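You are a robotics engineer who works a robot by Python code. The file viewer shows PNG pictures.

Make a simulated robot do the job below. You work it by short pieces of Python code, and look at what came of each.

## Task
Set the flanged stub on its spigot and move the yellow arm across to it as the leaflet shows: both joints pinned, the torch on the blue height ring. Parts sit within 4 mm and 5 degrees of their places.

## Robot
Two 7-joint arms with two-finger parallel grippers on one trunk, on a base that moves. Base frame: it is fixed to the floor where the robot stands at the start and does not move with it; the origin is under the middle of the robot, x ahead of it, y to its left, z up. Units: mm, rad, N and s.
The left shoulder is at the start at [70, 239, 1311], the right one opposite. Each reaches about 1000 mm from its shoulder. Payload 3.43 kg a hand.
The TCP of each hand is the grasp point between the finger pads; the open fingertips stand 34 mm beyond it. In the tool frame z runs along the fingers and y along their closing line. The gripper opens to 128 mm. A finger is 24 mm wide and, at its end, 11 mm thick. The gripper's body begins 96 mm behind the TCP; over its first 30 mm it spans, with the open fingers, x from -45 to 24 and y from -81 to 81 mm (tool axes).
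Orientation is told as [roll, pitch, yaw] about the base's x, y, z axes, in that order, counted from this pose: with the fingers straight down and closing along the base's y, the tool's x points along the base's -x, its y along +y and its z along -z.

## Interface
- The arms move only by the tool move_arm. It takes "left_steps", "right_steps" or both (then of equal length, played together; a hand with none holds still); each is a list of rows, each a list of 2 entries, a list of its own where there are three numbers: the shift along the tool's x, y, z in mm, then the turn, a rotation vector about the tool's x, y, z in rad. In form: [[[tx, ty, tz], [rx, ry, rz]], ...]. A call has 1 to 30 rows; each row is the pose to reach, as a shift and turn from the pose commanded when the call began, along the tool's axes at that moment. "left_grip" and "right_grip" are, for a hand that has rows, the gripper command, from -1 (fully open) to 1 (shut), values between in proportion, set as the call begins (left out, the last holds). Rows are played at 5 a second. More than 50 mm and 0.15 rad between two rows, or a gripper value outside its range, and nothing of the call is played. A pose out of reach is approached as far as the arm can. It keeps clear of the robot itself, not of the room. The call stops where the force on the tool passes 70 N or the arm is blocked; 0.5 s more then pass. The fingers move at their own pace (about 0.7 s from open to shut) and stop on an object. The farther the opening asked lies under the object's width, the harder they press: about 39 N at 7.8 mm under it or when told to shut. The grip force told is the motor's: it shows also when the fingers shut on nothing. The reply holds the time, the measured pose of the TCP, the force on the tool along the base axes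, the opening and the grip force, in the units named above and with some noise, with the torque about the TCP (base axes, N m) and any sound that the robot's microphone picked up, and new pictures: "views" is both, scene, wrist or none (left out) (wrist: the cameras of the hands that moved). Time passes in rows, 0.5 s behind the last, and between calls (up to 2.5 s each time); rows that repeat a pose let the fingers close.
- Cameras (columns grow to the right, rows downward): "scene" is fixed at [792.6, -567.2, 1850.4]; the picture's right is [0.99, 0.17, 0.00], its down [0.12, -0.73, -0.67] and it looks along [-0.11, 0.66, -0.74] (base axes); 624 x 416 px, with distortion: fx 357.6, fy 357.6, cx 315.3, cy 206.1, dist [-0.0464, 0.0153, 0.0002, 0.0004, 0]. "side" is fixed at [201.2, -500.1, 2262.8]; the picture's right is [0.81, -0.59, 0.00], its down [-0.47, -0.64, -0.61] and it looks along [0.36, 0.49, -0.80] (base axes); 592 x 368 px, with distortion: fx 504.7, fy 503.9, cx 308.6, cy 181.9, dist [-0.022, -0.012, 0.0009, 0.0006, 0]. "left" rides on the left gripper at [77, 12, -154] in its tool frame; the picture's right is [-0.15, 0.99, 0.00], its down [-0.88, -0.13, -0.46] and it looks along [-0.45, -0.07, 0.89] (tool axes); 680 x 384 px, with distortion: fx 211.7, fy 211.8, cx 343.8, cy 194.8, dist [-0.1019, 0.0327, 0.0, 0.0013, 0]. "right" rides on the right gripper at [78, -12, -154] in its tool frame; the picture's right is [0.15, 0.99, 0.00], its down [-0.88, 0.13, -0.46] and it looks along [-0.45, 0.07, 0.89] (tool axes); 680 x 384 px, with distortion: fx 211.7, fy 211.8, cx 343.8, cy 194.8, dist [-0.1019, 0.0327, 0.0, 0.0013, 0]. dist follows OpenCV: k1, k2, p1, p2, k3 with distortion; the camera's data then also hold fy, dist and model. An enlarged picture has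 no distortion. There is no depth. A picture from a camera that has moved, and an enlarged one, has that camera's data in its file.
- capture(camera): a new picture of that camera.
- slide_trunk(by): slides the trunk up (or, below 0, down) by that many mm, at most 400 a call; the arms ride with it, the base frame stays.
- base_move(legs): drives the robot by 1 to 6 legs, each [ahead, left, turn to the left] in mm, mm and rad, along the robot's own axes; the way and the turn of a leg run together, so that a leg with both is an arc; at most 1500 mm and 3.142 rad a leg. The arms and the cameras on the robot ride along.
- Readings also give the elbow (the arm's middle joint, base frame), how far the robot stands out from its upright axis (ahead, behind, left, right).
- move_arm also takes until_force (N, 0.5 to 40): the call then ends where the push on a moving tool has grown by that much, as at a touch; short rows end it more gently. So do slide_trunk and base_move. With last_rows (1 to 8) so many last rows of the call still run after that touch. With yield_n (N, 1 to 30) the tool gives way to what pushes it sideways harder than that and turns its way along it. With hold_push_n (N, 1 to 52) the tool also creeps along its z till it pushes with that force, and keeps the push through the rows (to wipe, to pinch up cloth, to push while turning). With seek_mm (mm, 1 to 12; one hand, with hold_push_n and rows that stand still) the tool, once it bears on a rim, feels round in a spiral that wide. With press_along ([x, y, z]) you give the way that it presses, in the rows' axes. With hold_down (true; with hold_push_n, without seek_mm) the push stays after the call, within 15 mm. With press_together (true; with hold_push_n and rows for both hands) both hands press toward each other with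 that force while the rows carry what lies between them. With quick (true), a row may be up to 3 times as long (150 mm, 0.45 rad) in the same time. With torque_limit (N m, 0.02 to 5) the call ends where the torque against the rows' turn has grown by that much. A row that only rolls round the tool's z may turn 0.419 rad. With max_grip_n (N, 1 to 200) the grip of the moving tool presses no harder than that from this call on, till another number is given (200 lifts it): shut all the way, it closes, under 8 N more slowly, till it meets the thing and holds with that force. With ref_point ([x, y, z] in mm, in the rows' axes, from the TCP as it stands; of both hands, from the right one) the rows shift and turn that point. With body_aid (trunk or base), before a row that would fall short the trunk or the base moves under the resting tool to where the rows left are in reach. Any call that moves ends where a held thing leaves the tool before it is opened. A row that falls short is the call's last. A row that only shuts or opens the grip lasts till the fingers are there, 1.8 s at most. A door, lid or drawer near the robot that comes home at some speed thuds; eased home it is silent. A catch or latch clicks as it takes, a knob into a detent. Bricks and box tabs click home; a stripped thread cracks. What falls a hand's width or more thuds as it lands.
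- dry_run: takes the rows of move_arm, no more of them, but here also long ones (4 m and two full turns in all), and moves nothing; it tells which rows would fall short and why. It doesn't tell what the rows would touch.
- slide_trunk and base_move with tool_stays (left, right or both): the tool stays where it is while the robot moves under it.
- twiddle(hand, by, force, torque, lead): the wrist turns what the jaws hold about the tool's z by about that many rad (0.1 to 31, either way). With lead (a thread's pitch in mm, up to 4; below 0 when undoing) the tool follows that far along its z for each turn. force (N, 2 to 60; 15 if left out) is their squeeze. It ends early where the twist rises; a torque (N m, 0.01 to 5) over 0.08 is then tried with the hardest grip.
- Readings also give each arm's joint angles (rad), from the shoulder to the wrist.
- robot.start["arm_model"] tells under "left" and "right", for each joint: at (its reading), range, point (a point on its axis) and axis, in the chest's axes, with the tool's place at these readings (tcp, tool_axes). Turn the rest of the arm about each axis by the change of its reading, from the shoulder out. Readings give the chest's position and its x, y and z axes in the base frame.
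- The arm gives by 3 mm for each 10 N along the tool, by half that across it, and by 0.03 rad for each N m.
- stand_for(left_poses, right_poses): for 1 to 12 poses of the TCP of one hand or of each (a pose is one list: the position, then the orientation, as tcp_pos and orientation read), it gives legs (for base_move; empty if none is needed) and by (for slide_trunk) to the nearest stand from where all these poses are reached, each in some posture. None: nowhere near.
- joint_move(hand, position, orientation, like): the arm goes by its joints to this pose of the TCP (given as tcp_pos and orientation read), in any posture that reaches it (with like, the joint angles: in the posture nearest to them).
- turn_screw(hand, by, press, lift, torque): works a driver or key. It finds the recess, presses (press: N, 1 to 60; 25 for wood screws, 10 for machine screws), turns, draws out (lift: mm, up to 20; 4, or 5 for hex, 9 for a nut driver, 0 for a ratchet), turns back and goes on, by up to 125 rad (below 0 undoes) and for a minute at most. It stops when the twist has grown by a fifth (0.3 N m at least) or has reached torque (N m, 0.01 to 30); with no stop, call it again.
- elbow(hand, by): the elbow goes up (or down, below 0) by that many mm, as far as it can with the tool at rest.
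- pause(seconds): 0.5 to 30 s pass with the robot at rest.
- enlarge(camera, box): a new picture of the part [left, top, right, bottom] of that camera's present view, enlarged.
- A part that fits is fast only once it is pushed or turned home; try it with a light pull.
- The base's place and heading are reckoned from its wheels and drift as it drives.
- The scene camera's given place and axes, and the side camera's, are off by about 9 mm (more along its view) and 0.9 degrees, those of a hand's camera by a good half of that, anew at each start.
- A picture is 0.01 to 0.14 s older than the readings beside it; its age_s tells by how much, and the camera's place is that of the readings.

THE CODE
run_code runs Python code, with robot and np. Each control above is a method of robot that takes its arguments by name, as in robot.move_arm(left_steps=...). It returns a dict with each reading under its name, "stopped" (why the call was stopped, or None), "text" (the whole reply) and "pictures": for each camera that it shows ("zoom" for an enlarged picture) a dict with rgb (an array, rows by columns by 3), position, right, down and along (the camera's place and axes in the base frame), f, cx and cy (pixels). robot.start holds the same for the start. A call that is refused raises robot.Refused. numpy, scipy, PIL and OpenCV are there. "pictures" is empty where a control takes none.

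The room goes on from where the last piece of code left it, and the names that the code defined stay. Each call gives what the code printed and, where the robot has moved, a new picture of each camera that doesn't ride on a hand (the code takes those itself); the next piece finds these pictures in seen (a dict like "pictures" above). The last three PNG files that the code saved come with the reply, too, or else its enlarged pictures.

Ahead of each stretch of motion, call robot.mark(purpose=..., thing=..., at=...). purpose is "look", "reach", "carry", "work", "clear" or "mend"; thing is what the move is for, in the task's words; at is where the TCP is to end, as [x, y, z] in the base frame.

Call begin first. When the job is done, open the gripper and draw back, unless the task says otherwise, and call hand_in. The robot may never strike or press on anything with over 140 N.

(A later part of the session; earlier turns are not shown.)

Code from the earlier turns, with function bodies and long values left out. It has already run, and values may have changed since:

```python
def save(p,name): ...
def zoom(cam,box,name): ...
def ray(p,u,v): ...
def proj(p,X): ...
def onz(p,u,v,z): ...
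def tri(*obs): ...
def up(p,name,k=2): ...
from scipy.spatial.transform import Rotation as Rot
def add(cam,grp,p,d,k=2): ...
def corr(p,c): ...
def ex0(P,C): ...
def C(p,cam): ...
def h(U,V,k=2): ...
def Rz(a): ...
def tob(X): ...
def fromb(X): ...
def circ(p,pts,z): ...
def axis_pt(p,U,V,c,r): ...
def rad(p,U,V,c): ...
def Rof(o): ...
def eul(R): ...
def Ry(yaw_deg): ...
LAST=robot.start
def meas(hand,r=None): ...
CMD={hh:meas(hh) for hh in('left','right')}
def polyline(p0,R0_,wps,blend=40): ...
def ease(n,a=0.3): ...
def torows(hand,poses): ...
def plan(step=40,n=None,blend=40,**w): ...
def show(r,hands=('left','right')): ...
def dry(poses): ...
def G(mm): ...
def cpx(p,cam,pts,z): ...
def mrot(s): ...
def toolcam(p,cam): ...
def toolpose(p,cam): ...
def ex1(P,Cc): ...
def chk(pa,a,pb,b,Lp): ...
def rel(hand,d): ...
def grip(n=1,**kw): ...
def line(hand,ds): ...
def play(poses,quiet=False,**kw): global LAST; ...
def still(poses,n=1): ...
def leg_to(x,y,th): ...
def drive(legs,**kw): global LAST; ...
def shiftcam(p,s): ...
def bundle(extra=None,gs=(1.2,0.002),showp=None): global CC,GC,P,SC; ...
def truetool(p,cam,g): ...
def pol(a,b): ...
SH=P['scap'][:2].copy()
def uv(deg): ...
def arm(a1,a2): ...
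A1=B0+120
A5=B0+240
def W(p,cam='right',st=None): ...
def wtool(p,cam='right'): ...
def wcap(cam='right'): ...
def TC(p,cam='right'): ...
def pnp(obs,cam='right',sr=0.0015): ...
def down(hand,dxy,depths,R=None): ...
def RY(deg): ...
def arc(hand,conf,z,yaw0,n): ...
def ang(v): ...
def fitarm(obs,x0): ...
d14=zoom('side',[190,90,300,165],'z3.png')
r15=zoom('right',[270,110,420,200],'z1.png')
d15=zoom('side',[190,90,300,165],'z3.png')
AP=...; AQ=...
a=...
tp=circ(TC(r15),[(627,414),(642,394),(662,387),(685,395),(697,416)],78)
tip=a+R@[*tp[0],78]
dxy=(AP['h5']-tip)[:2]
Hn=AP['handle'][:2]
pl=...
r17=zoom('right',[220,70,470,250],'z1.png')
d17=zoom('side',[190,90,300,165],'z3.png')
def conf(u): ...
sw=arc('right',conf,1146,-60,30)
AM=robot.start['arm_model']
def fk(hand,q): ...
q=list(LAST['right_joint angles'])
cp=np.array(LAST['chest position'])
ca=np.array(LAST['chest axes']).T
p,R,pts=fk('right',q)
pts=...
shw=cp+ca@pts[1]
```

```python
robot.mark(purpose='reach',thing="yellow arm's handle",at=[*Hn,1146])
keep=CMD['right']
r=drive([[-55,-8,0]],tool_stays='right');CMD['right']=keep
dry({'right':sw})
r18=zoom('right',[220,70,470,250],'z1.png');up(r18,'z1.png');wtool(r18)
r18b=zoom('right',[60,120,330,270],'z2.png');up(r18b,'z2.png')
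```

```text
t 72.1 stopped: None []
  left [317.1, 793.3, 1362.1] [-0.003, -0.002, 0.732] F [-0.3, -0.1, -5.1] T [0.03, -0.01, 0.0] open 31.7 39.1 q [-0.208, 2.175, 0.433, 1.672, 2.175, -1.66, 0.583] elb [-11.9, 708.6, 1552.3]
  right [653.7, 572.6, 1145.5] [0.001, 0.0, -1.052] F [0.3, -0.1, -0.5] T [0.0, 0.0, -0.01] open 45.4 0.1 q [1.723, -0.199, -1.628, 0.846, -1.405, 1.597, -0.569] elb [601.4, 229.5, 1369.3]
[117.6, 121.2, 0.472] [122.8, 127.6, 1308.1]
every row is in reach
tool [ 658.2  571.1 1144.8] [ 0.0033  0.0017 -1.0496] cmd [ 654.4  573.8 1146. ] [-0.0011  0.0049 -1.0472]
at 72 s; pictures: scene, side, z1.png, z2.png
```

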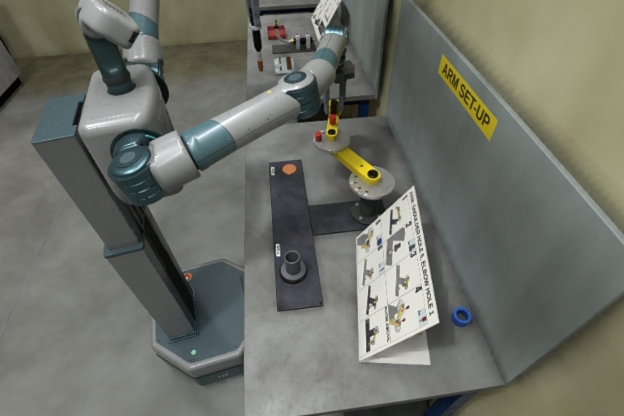

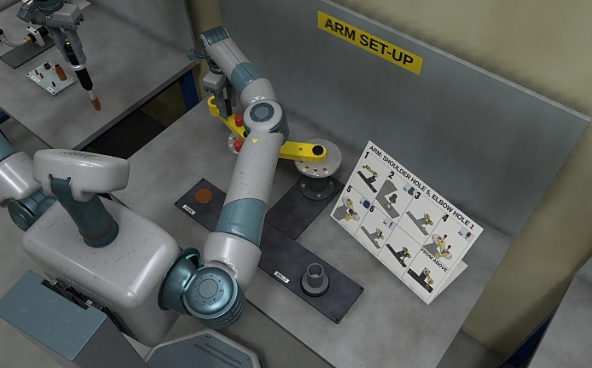

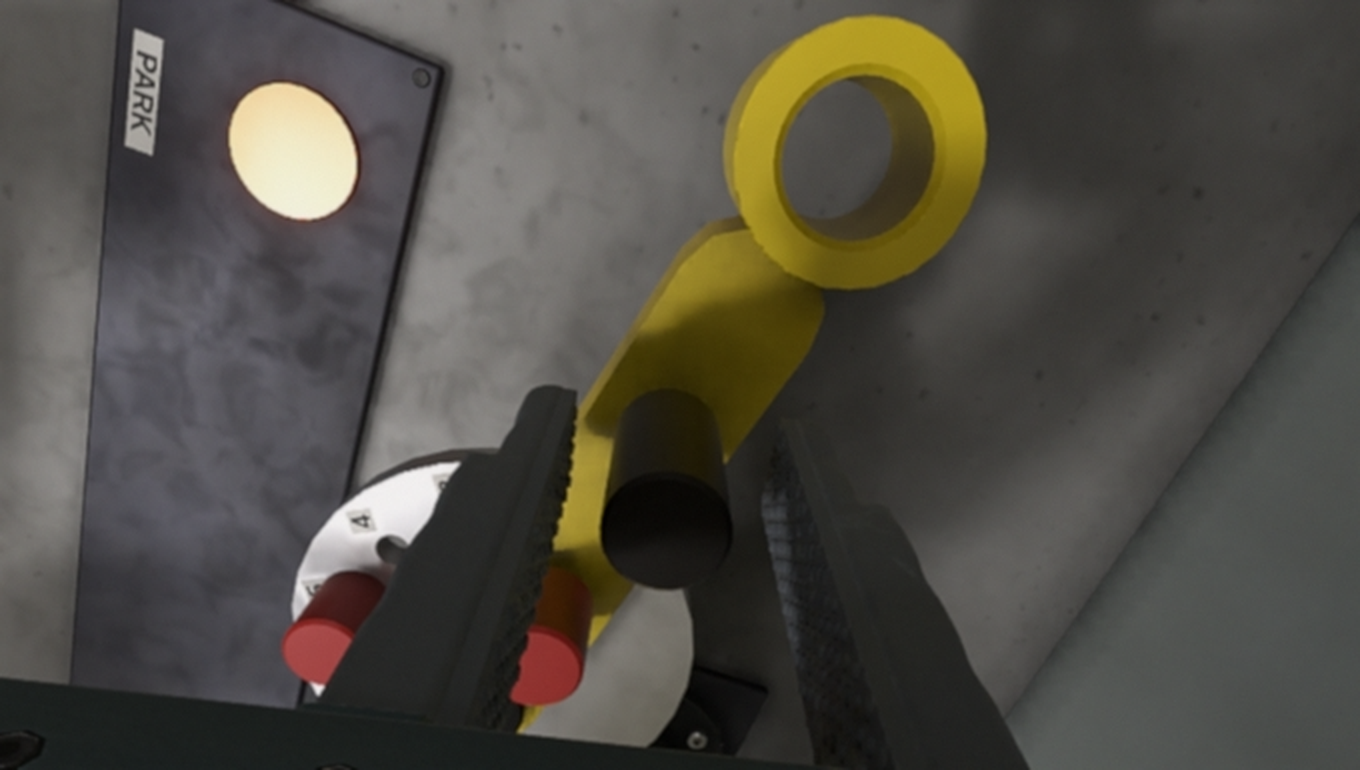

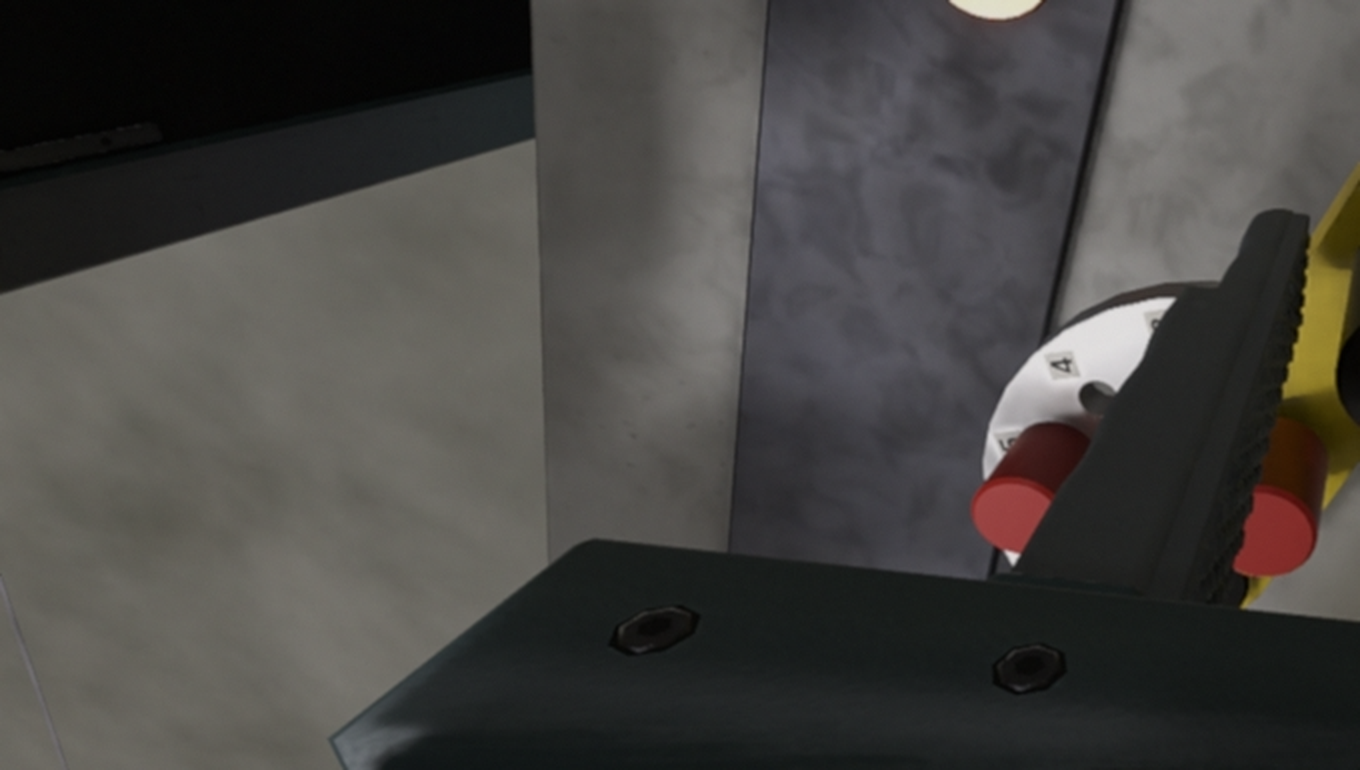

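```python
r=grip(right=G(20))
robot.mark(purpose='work',thing='yellow arm',at=sw[-1][0].tolist())
r=play({'right':sw});print([l for l in r['text'].split('\n') if not l.startswith(('left','right'))])
r19=zoom('right',[170,70,620,270],'z1.png');up(r19,'z1.png');wtool(r19)
d19=zoom('side',[280,130,400,260],'z3.png');up(d19,'z3.png')
d19b=zoom('side',[275,125,379,190],'z2.png');up(d19b,'z2.png')
```

```text
t 73.1 stopped: None []
  right [653.7, 573.1, 1145.1] [0.0, -0.001, -1.05] F [-1.5, 1.2, -0.7] T [0.09, -0.13, -0.05] open 25.9 23.4 q [1.721, -0.201, -1.63, 0.843, -1.405, 1.6, -0.576] elb [599.2, 231.8, 1371.5]
t 79.7 stopped: None []
  right [667.3, 67.3, 1146.4] [-0.001, 0.0, 0.742] F [-1.6, -3.0, 0.5] T [0.04, 0.12, 0.02] open 25.9 23.6 q [1.67, 1.063, -1.459, 2.239, -1.412, 1.693, -2.222] elb [662.6, -270.9, 1334.3]
['time_s: 79.7', 'trunk travel left (down, up): [-789.0, 151.0]', 'robot x, y, heading: [117.6, 121.1, 0.472]', 'stands out: [532.0, 299.0, 669.0, 668.0]', 'chest position: [122.6, 124.8, 1307.8]', 'chest axes: [[0.8899, 0.4562, -0.003], [-0.4562, 0.8899, -0.0004], [0.0025, 0.0018, 1.0]]']
tool [ 671.9   66.1 1144.4] [-7.000e-04  1.100e-03  7.432e-01] cmd [ 670.9   71.2 1146. ] [ 0.005  -0.      0.7464]
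at 80 s; pictures: scene, side, z1.png, z3.png, z2.png
```

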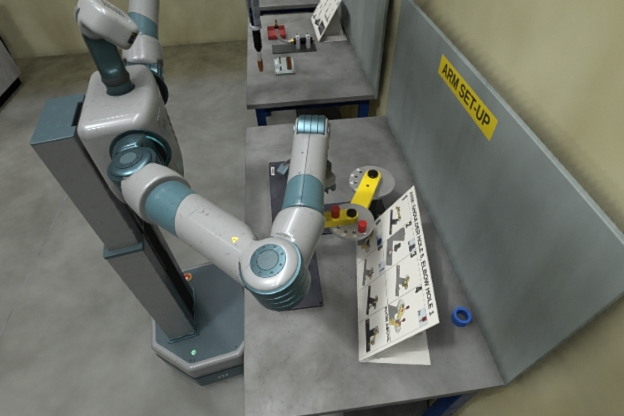

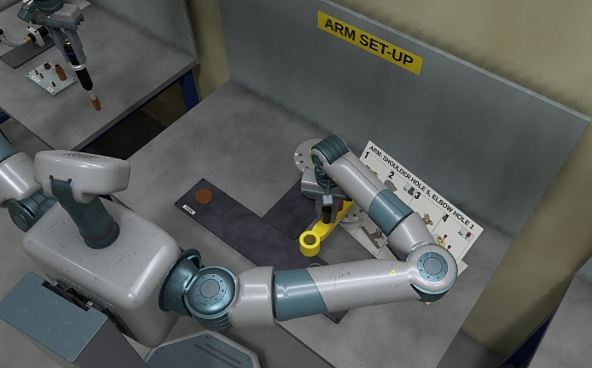

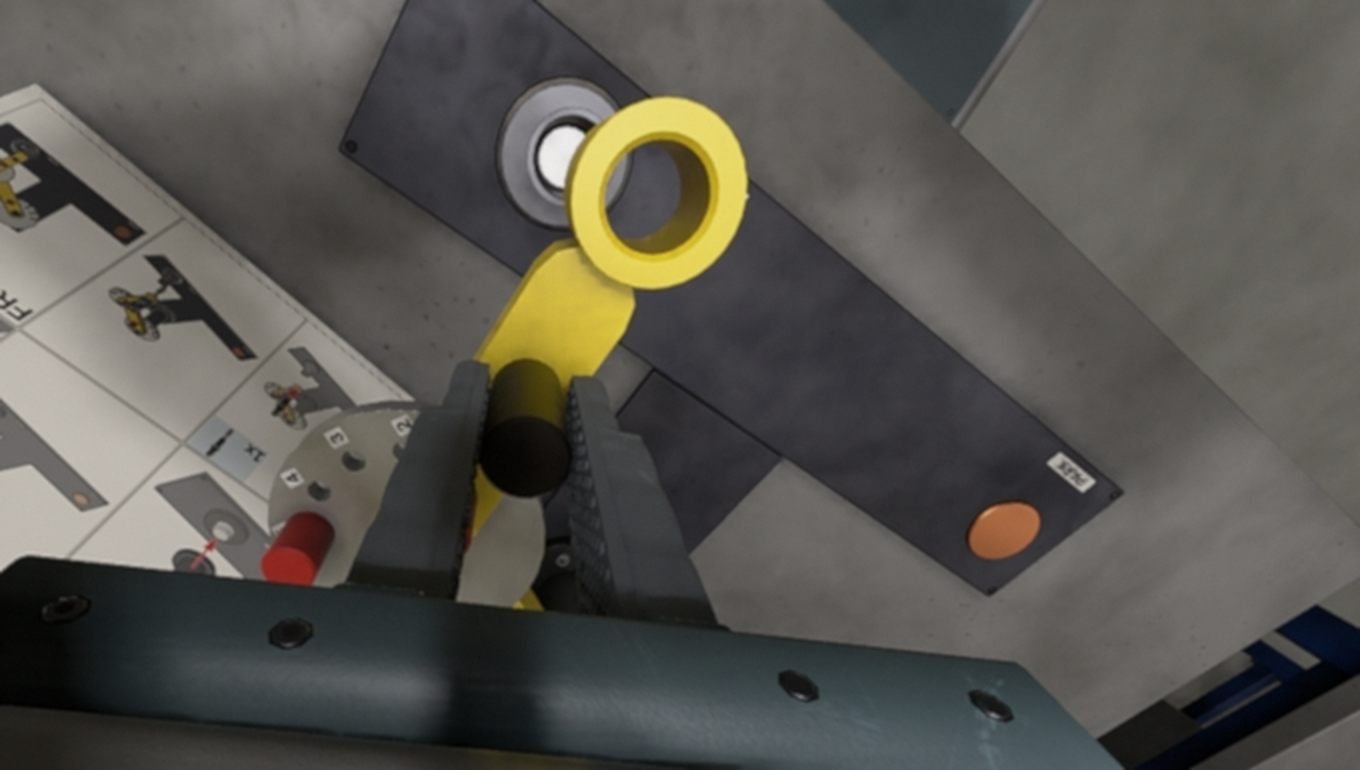

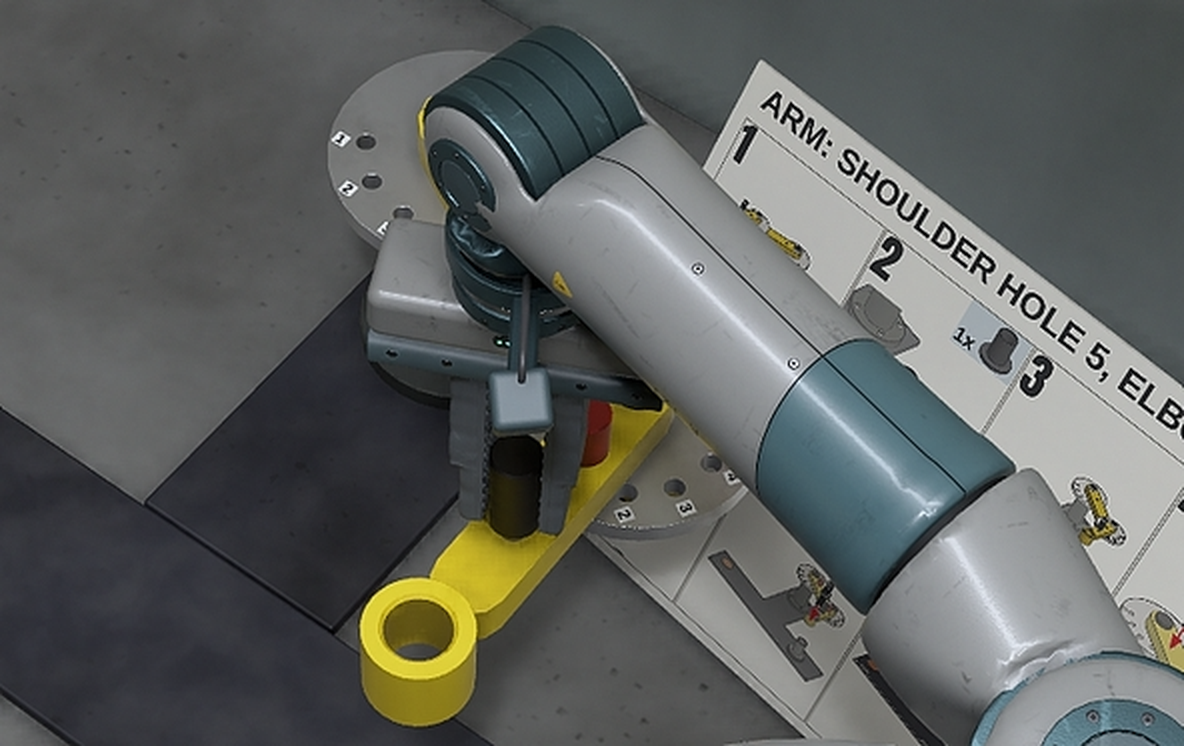

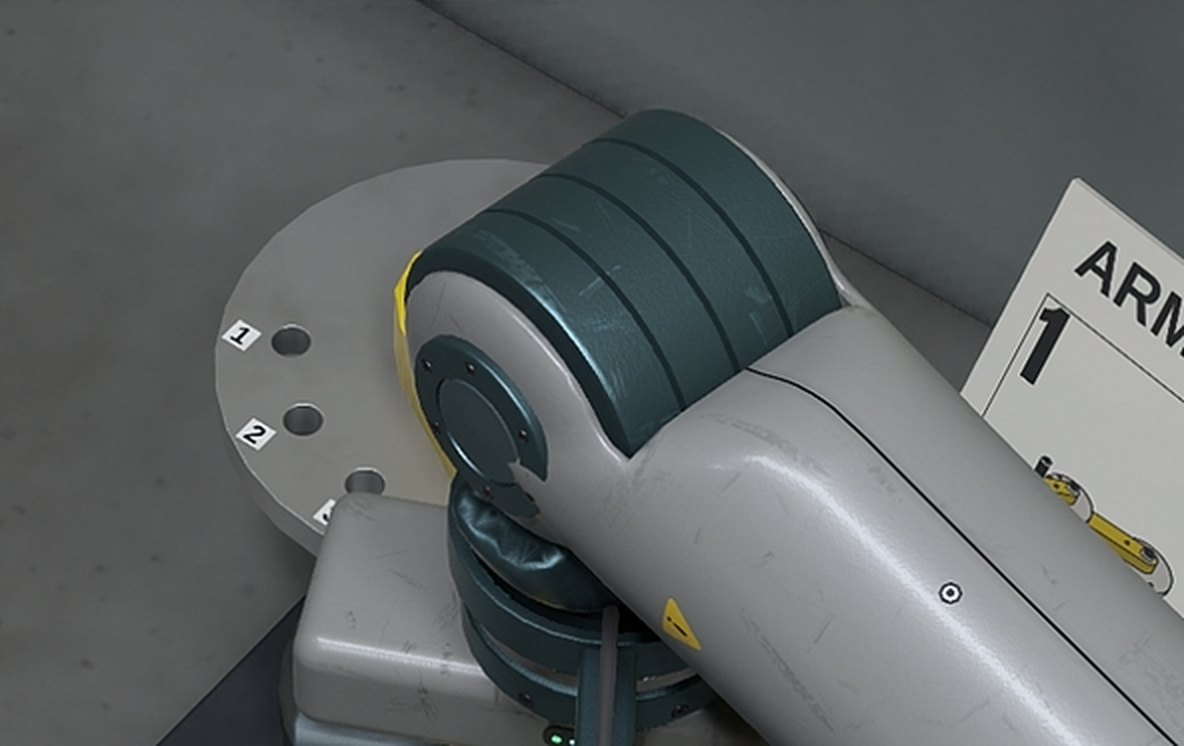

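```python
s19=zoom('scene',[300,165,410,242],'z1.png');up(s19,'z1.png')
d19c=zoom('side',[285,195,389,260],'z2.png');up(d19c,'z2.png')
```

```text
at 80 s; pictures: z1.png, z2.png
```

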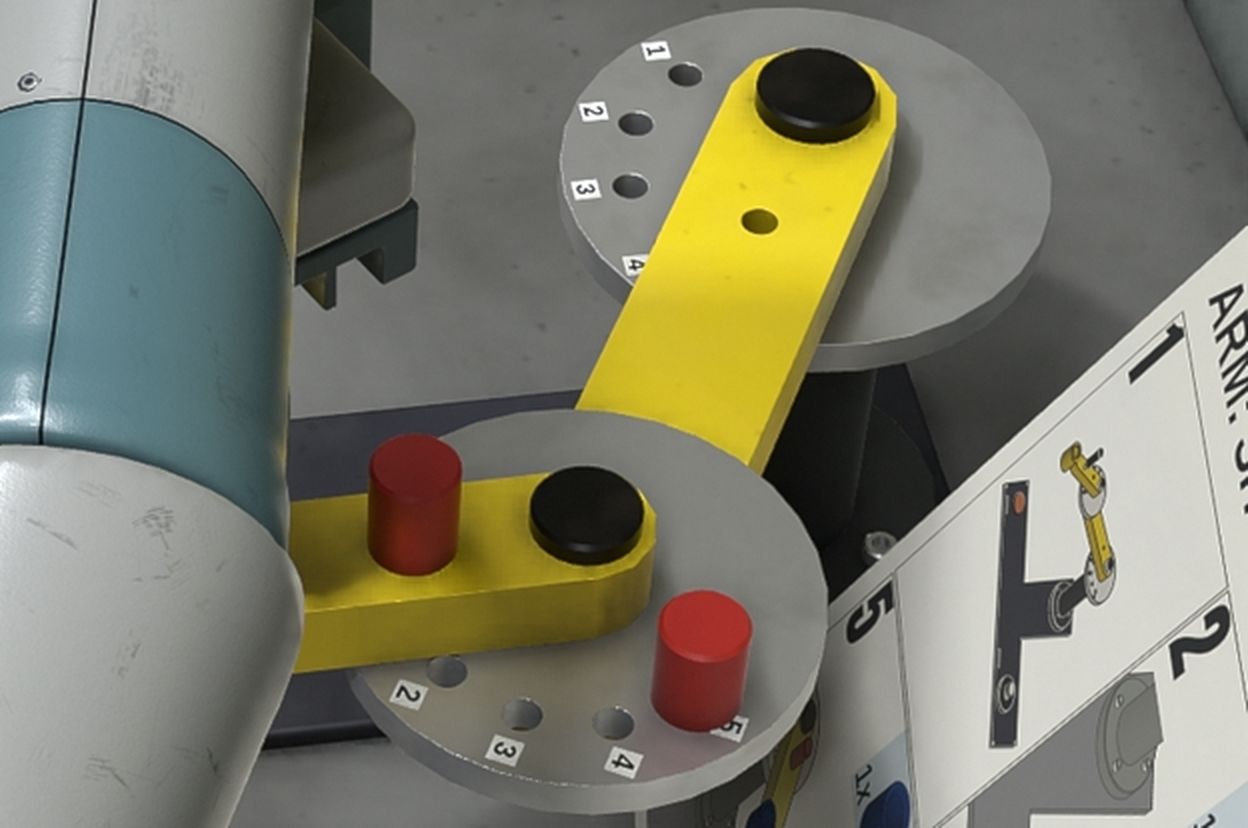

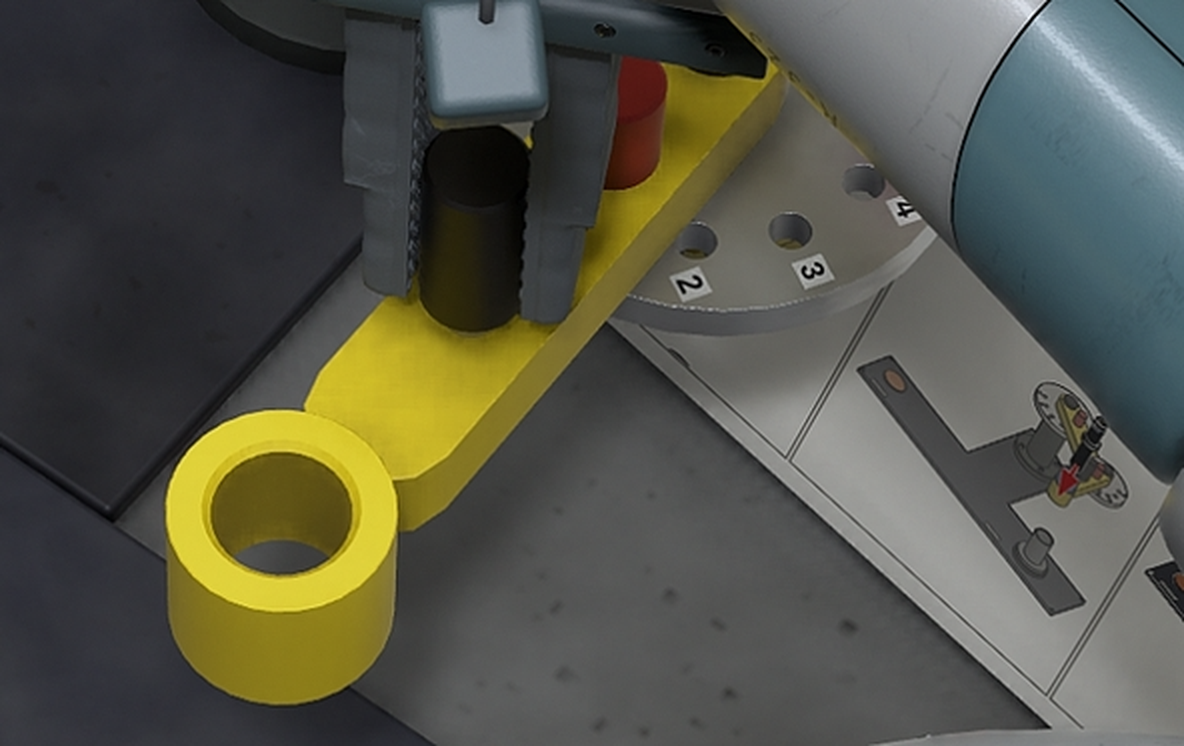

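```python
qs,qd=C(s19,'scene'),C(d19c,'side')
os_=(qs,dict(spin=(759,221),elbow=(586,509),h2=(446,671),h3=(522,714),h4=(613,722),l2=(408,695),l3=(505,751),l4=(624,762)))
od_=(qd,dict(holder=(281,510),h3=(790,231),h2=(696,240),l2=(690,285),l3=(812,272),handle=(475,167)))
fitarm([os_],[A5,-60]);fitarm([od_],[A5,-60]);AQ,AP=fitarm([os_,od_],[A5,-60])
print('epin top z',axis_pt(qs,415,466,AP['epin'],0),rad(qs,415,466,AP['epin']),'parked',onz(qs,*h(705,625),1089.8),AP['h5'])
print(AP['holder'],arm(A5,-60)['holder'],AP['handle'],arm(A5,-60)['handle'],np.linalg.norm(arm(A5,-60)['holder']-P['spig'][:2]))
print(tri((qs,*h(505,751)),(qd,*h(812,272))),AP['l3'])
```

```text
shoulder 119.97 elbow -60.0 maxres 0.6
shoulder 119.94 elbow -59.29 maxres 1.2
shoulder 119.95 elbow -59.32 maxres 1.2
epin top z 1117.2 0.2 parked [ 804.90959174   70.22325825 1089.8       ] [ 804.80365185   70.63079057 1060.9       ]
[ 599.6617735    47.33215814 1097.3       ] [599.24283088  49.18358738] [ 671.11905148   70.11060021 1150.1       ] [670.94652458  71.17404688] 22.087006002540353
(array([ 757.94520944,   44.56616278, 1060.26113356]), [0.1, 0.1]) [ 757.89105177   44.51167967 1060.9       ]
at 80 s; pictures: none, as the robot has not moved
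```

```python
r=play({'right':[(rel('right',[-0.1,1.1,0]),RY(np.degrees(0.7464)-0.5))]})
robot.mark(purpose='reach',thing='shoulder pin',at=[*AP['h5'][:2],1103])
H5=AP['h5'][:2]+[0.2,0.3]
pl=still(plan(step=32,blend=18,right=[(rel('right',[0,0,58]),None),([*H5,1165],RY(-20)),([*H5,1103],None)]))
print([p.round().tolist() for p,R in pl['right']]);dry(pl)
r=play(pl,right_grip=G(42))
r20=zoom('right',[270,110,420,200],'z1.png');up(r20,'z1.png');wtool(r20)
d20=zoom('side',[285,195,389,260],'z2.png');up(d20,'z2.png')
```

```text
t 80.2 stopped: None []
  right [668.0, 66.4, 1145.4] [0.001, -0.001, 0.734] F [-1.5, -2.1, -0.8] T [0.44, 0.55, 0.01] open 25.9 23.7 q [1.67, 1.061, -1.461, 2.238, -1.412, 1.693, -2.213] elb [666.3, -271.2, 1337.0]
[[671.0, 72.0, 1146.0], [671.0, 72.0, 1149.0], [671.0, 72.0, 1157.0], [671.0, 72.0, 1170.0], [671.0, 72.0, 1188.0], [675.0, 72.0, 1202.0], [686.0, 72.0, 1200.0], [699.0, 72.0, 1196.0], [713.0, 72.0, 1192.0], [726.0, 72.0, 1188.0], [739.0, 72.0, 1184.0], [752.0, 71.0, 1180.0], [765.0, 71.0, 1177.0], [778.0, 71.0, 1173.0], [791.0, 71.0, 1169.0], [802.0, 71.0, 1163.0], [805.0, 71.0, 1145.0], [805.0, 71.0, 1127.0], [805.0, 71.0, 1114.0], [805.0, 71.0, 1106.0], [805.0, 71.0, 1103.0]]
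every row is in reach
t 85.4 stopped: None []
  right [802.2, 66.8, 1104.3] [-0.001, 0.001, -0.355] F [-0.2, -0.3, 0.8] T [-0.02, -0.01, -0.01] open 42.0 0.0 q [1.637, 1.009, -1.566, 1.827, -1.524, 1.62, -1.494] elb [673.6, -251.2, 1319.6]
tool [ 806.5   66.9 1105.5] [-0.0014  0.0012 -0.3529] cmd [ 805.    70.9 1103. ] [ 0.0023  0.0044 -0.3491]
at 85 s; pictures: scene, side, z1.png, z2.png
```

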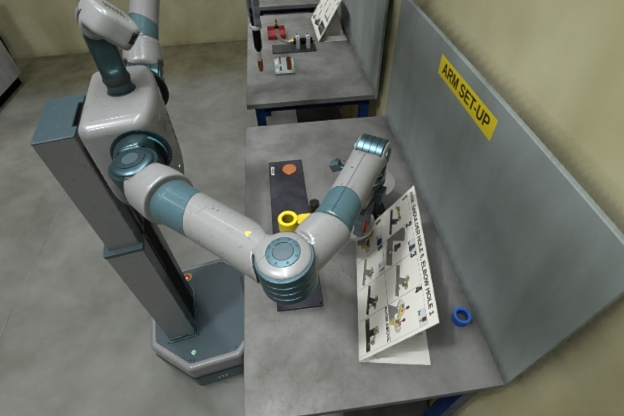

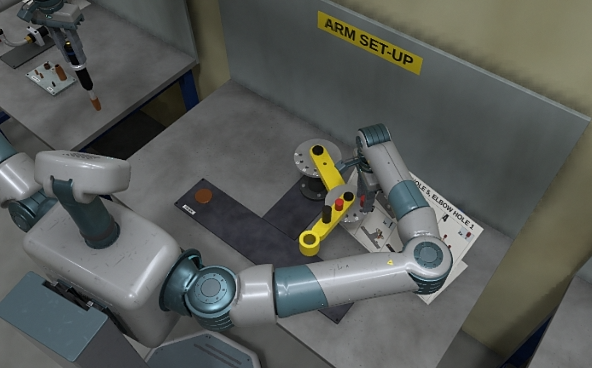

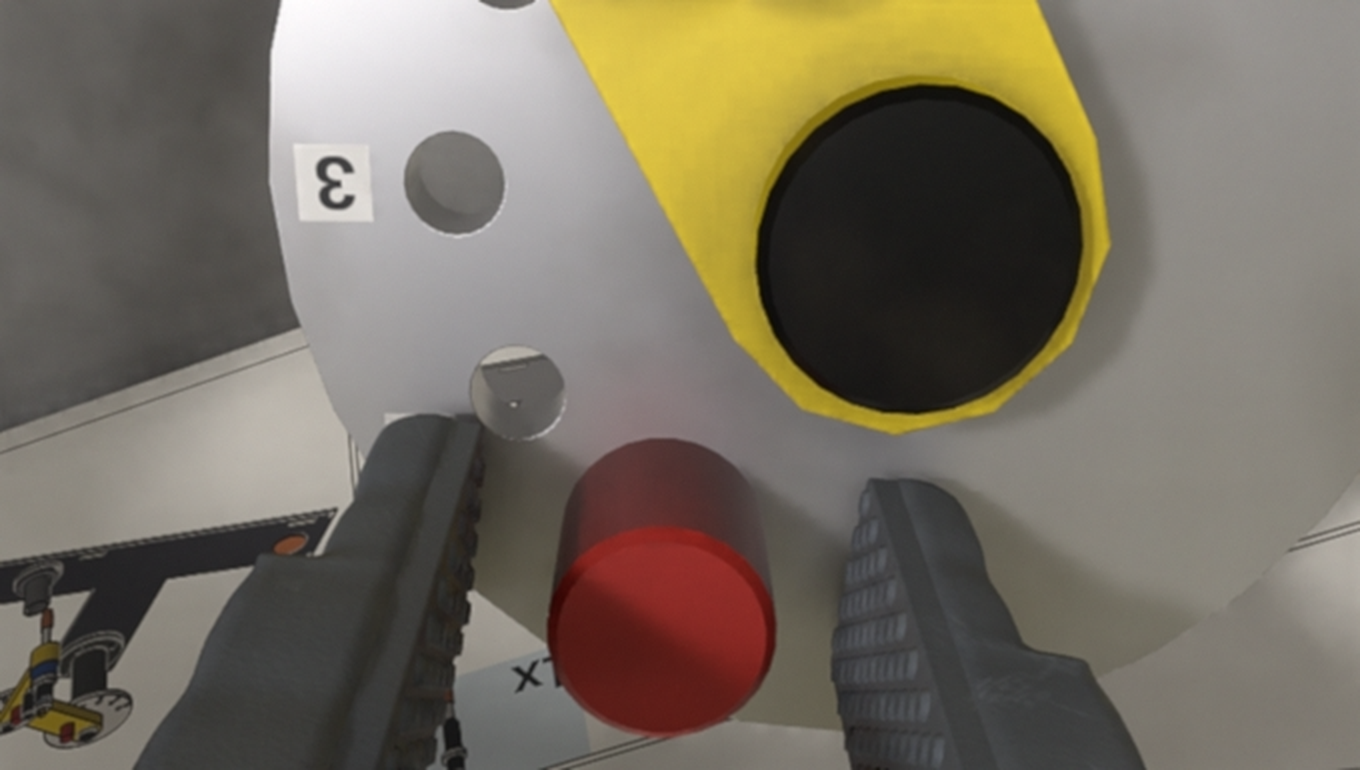

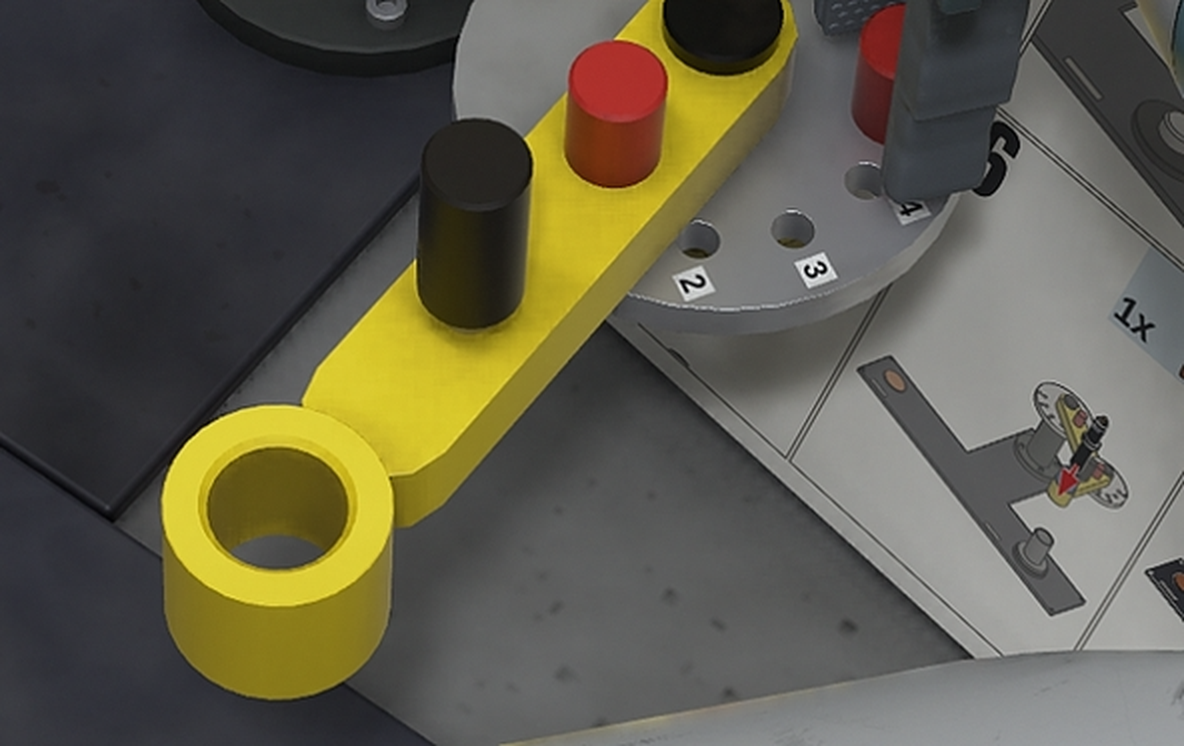

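```python
AQ,AP=fitarm([(C(d20,'side'),dict(holder=(277,505),h3=(793,229),h2=(698,239),l2=(693,283),l3=(815,270),handle=(477,164)))],[A5,-60])
a,R=pnp([(r20,[(AP['h3'],(455,183)),(AP['l3'],(333,183)),(AP['h4'],(517,392)),(AP['elbow'],(922,254))])])
off=circ(TC(r20),[(556,638),(662,543),(769,638),(662,736)],a[2]-1089.8);print(off,a[2]-1089.8);TIPZ=a[2]-1060.9+36
r=grip(right=1)
robot.mark(purpose='carry',thing='shoulder pin',at=[*AP['spin'][:2],1091])
t=CMD['right'][0][:2]+(AP['spin']-AP['h5'])[:2]
r=play(plan(step=28,blend=14,right=[(rel('right',[0,0,58]),None),([*t,1158],None),([*t,1143],None)]))
r21=zoom('right',[270,110,420,200],'z1.png');up(r21,'z1.png');wtool(r21)
d21=zoom('side',[275,125,379,190],'z2.png');up(d21,'z2.png')
d21b=zoom('side',[285,195,389,260],'z3.png');up(d21b,'z3.png')
```

```text
shoulder 120.12 elbow -59.99 maxres 0.6
pnp tool [ 803.89   70.81 1103.41] [-0.0008  0.0011 -0.3523] d [-2.6  3.9 -2.1] maxres 0.6 cmd [ 805.    70.9 1103. ]
(array([-2.4,  0.3]), np.float64(11.0), 0.03) 13.609338602087064
t 86.2 stopped: None []
  right [800.5, 66.8, 1105.1] [-0.003, 0.001, -0.355] F [0.1, 0.3, -0.2] T [0.02, 0.04, 0.0] open 22.5 39.0 q [1.637, 1.009, -1.566, 1.827, -1.522, 1.621, -1.491] elb [672.6, -246.9, 1323.7]
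t 89.4 stopped: None []
  right [805.1, 260.4, 1144.0] [0.005, -0.002, -0.358] F [-0.3, -0.2, -0.9] T [0.05, 0.01, 0.02] open 22.5 38.9 q [1.674, 0.576, -1.534, 1.518, -1.494, 1.66, -1.365] elb [718.5, -69.6, 1348.0]
tool [ 808.3  259.8 1144.3] [ 6.900e-03  1.000e-04 -3.518e-01] cmd [ 807.9  263.1 1143. ] [ 0.0023  0.0044 -0.3491]
at 89 s; pictures: scene, side, z1.png, z2.png, z3.png
```

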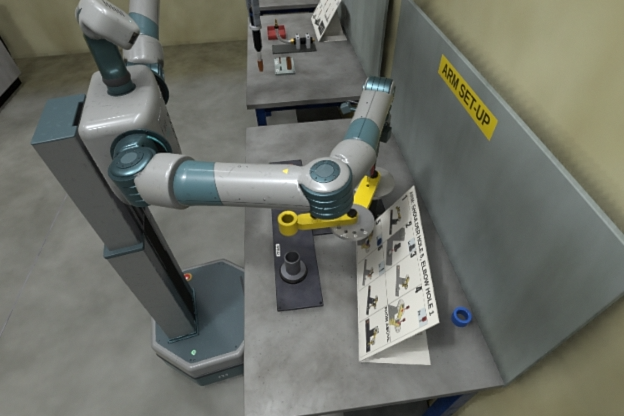

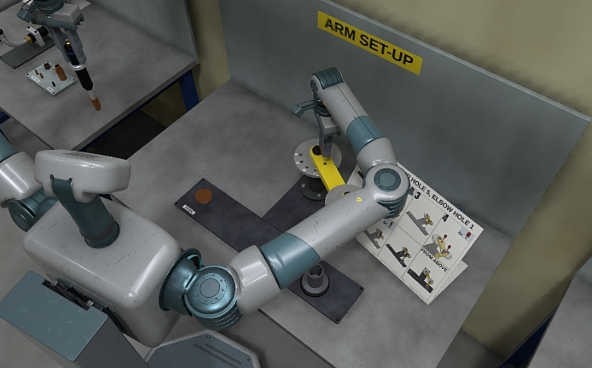

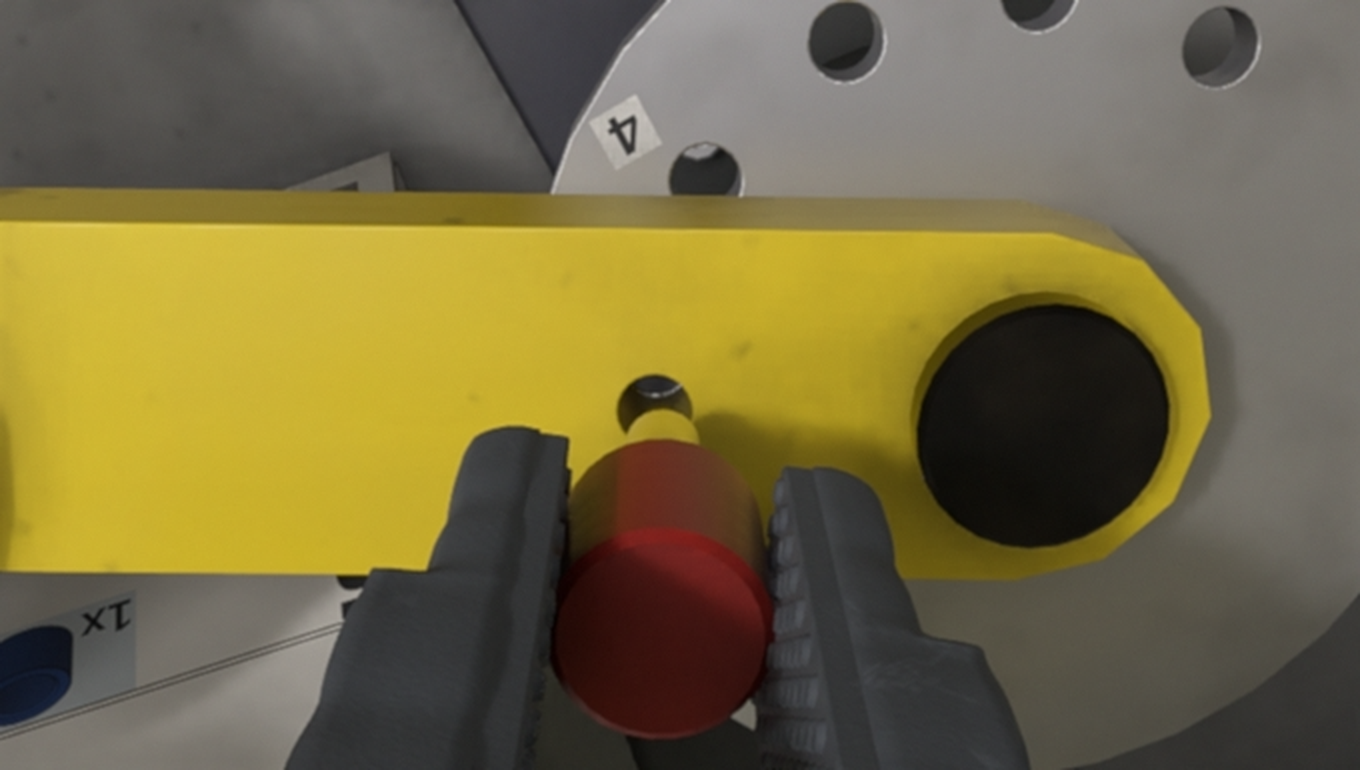

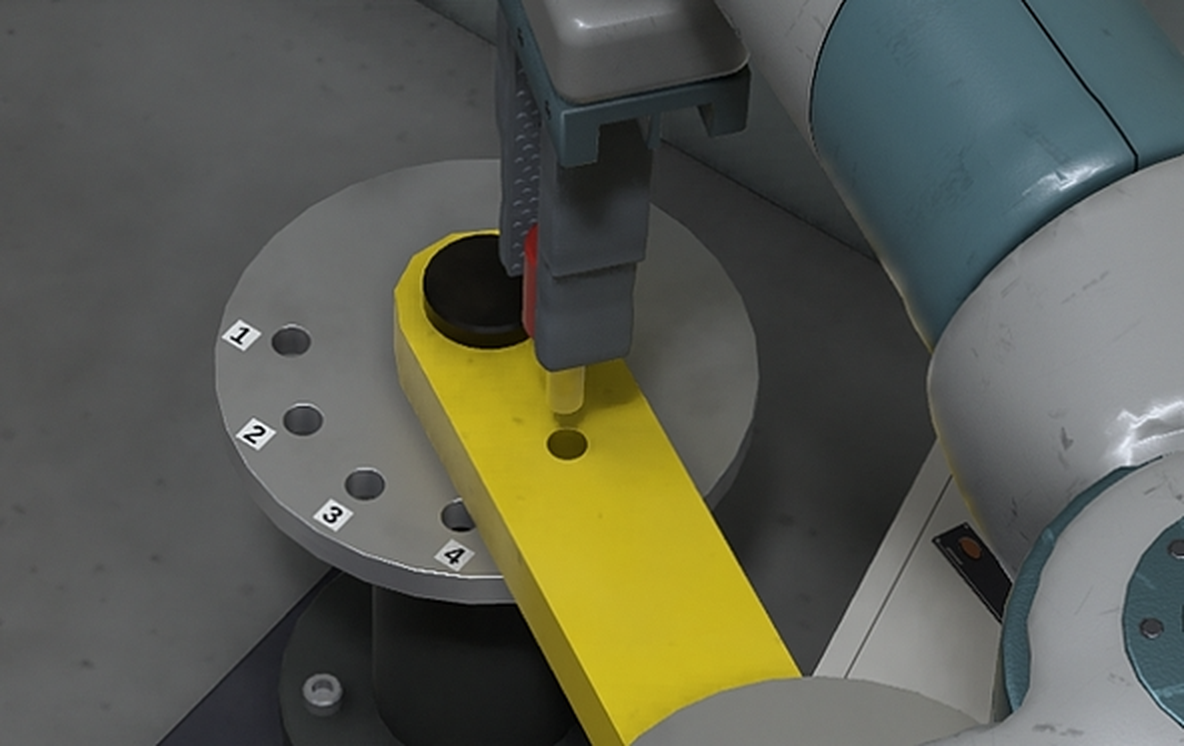

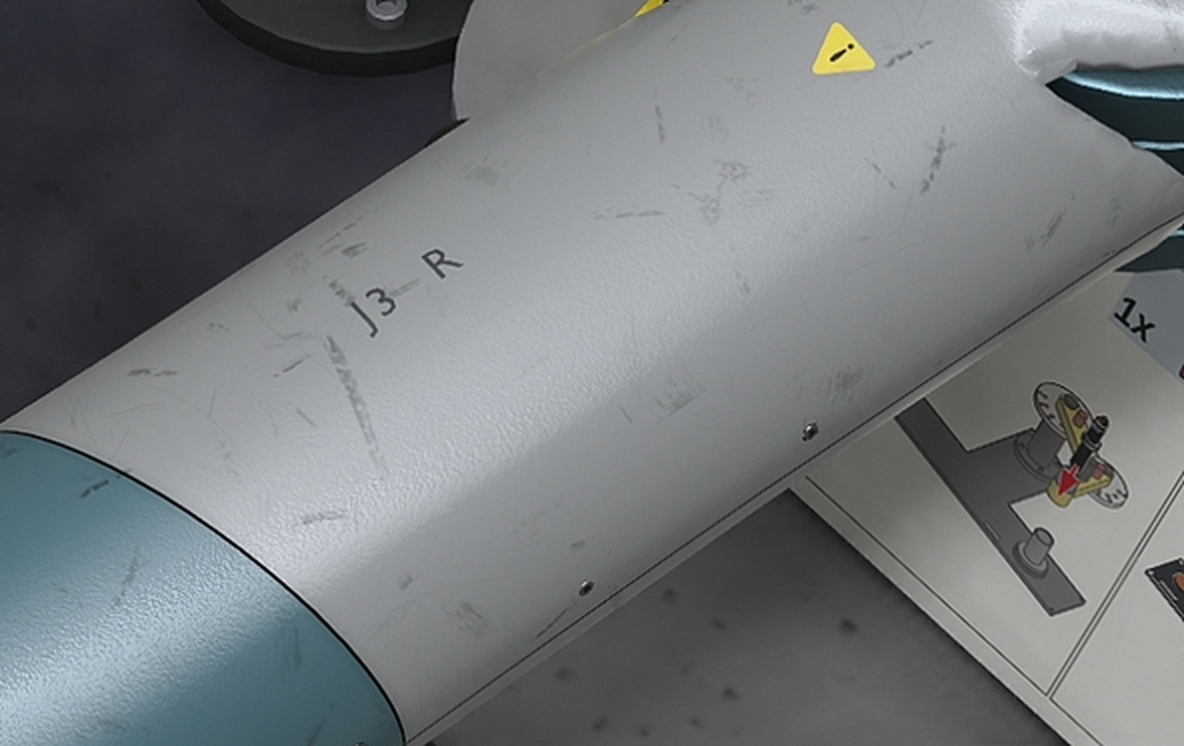

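```python
SH1=np.array([*(SH+55*uv(A1)),1021.6])
a,R=pnp([(r21,[(AP['spin'],(655,410)),('sh3',(847,42)),(SH1,(1222,47)),('sl4',(625,132)),('scap',(1046,432))])])
tp=circ(TC(r21),[(627,436),(642,415),(663,408),(686,416),(698,436)],TIPZ);print(tp,TIPZ)
tip=a+R@[*tp[0],TIPZ];print(tip,AP['spin'])
q=C(d21,'side');print('lateral',rad(q,547,392,AP['spin']),rad(q,584,392,AP['spin']),rad(q,567,444,AP['spin']),'tip z',axis_pt(q,566,415,AP['spin'],4),onz(q,*h(567,444),1048.7))
dxy=(AP['spin']-tip)[:2];print(dxy)
if np.linalg.norm(dxy)<2.5:
    dz=tip[2]-1048.7+36
    r=play(down('right',dxy,[4,9,14,18,22,27,32,37,41,45,49,dz,dz+2,dz+3.5]),until_force=7)
    d22=zoom('side',[275,125,379,190],'z2.png');up(d22,'z2.png')
    r22=zoom('right',[270,110,420,200],'z1.png');up(r22,'z1.png');wtool(r22)
    s22=zoom('scene',[270,165,400,245],'z3.png');up(s22,'z3.png')
```

```text
pnp tool [ 805.57  263.92 1143.22] [ 7.200e-03  3.000e-04 -3.506e-01] d [-2.7  4.1 -1.1] maxres 1.1 cmd [ 807.9  263.1 1143. ]
(array([-2.4,  0.2]), np.float64(4.9), 0.04) 78.50933860208693
[ 808.06312676  263.82093    1064.72207161] [ 808.42206379  262.73804888 1048.7       ]
lateral 5.8 -4.0 -0.1 tip z 1065.3 [ 808.17961427  262.29167944 1048.7       ]
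[ 0.35893703 -1.08288112]
t 93.1 stopped: stopped in row 14 (right hand): the force on the tool changed by as much as was asked; the commanded pose now lies on the row's line, as far along as the tool got []
  right [805.4, 259.1, 1093.1] [0.005, 0.0, -0.358] F [-0.7, 0.6, 0.8] T [0.03, 0.0, 0.03] open 22.5 38.7 q [1.6, 0.585, -1.557, 1.534, -1.55, 1.595, -1.361] elb [718.2, -75.1, 1320.3]
tool [ 810.   258.2 1092.3] [ 0.0035  0.0018 -0.3533] cmd [ 808.3  262.  1092.1] [ 0.0023  0.0044 -0.3491]
at 93 s; pictures: scene, side, z2.png, z1.png, z3.png
```

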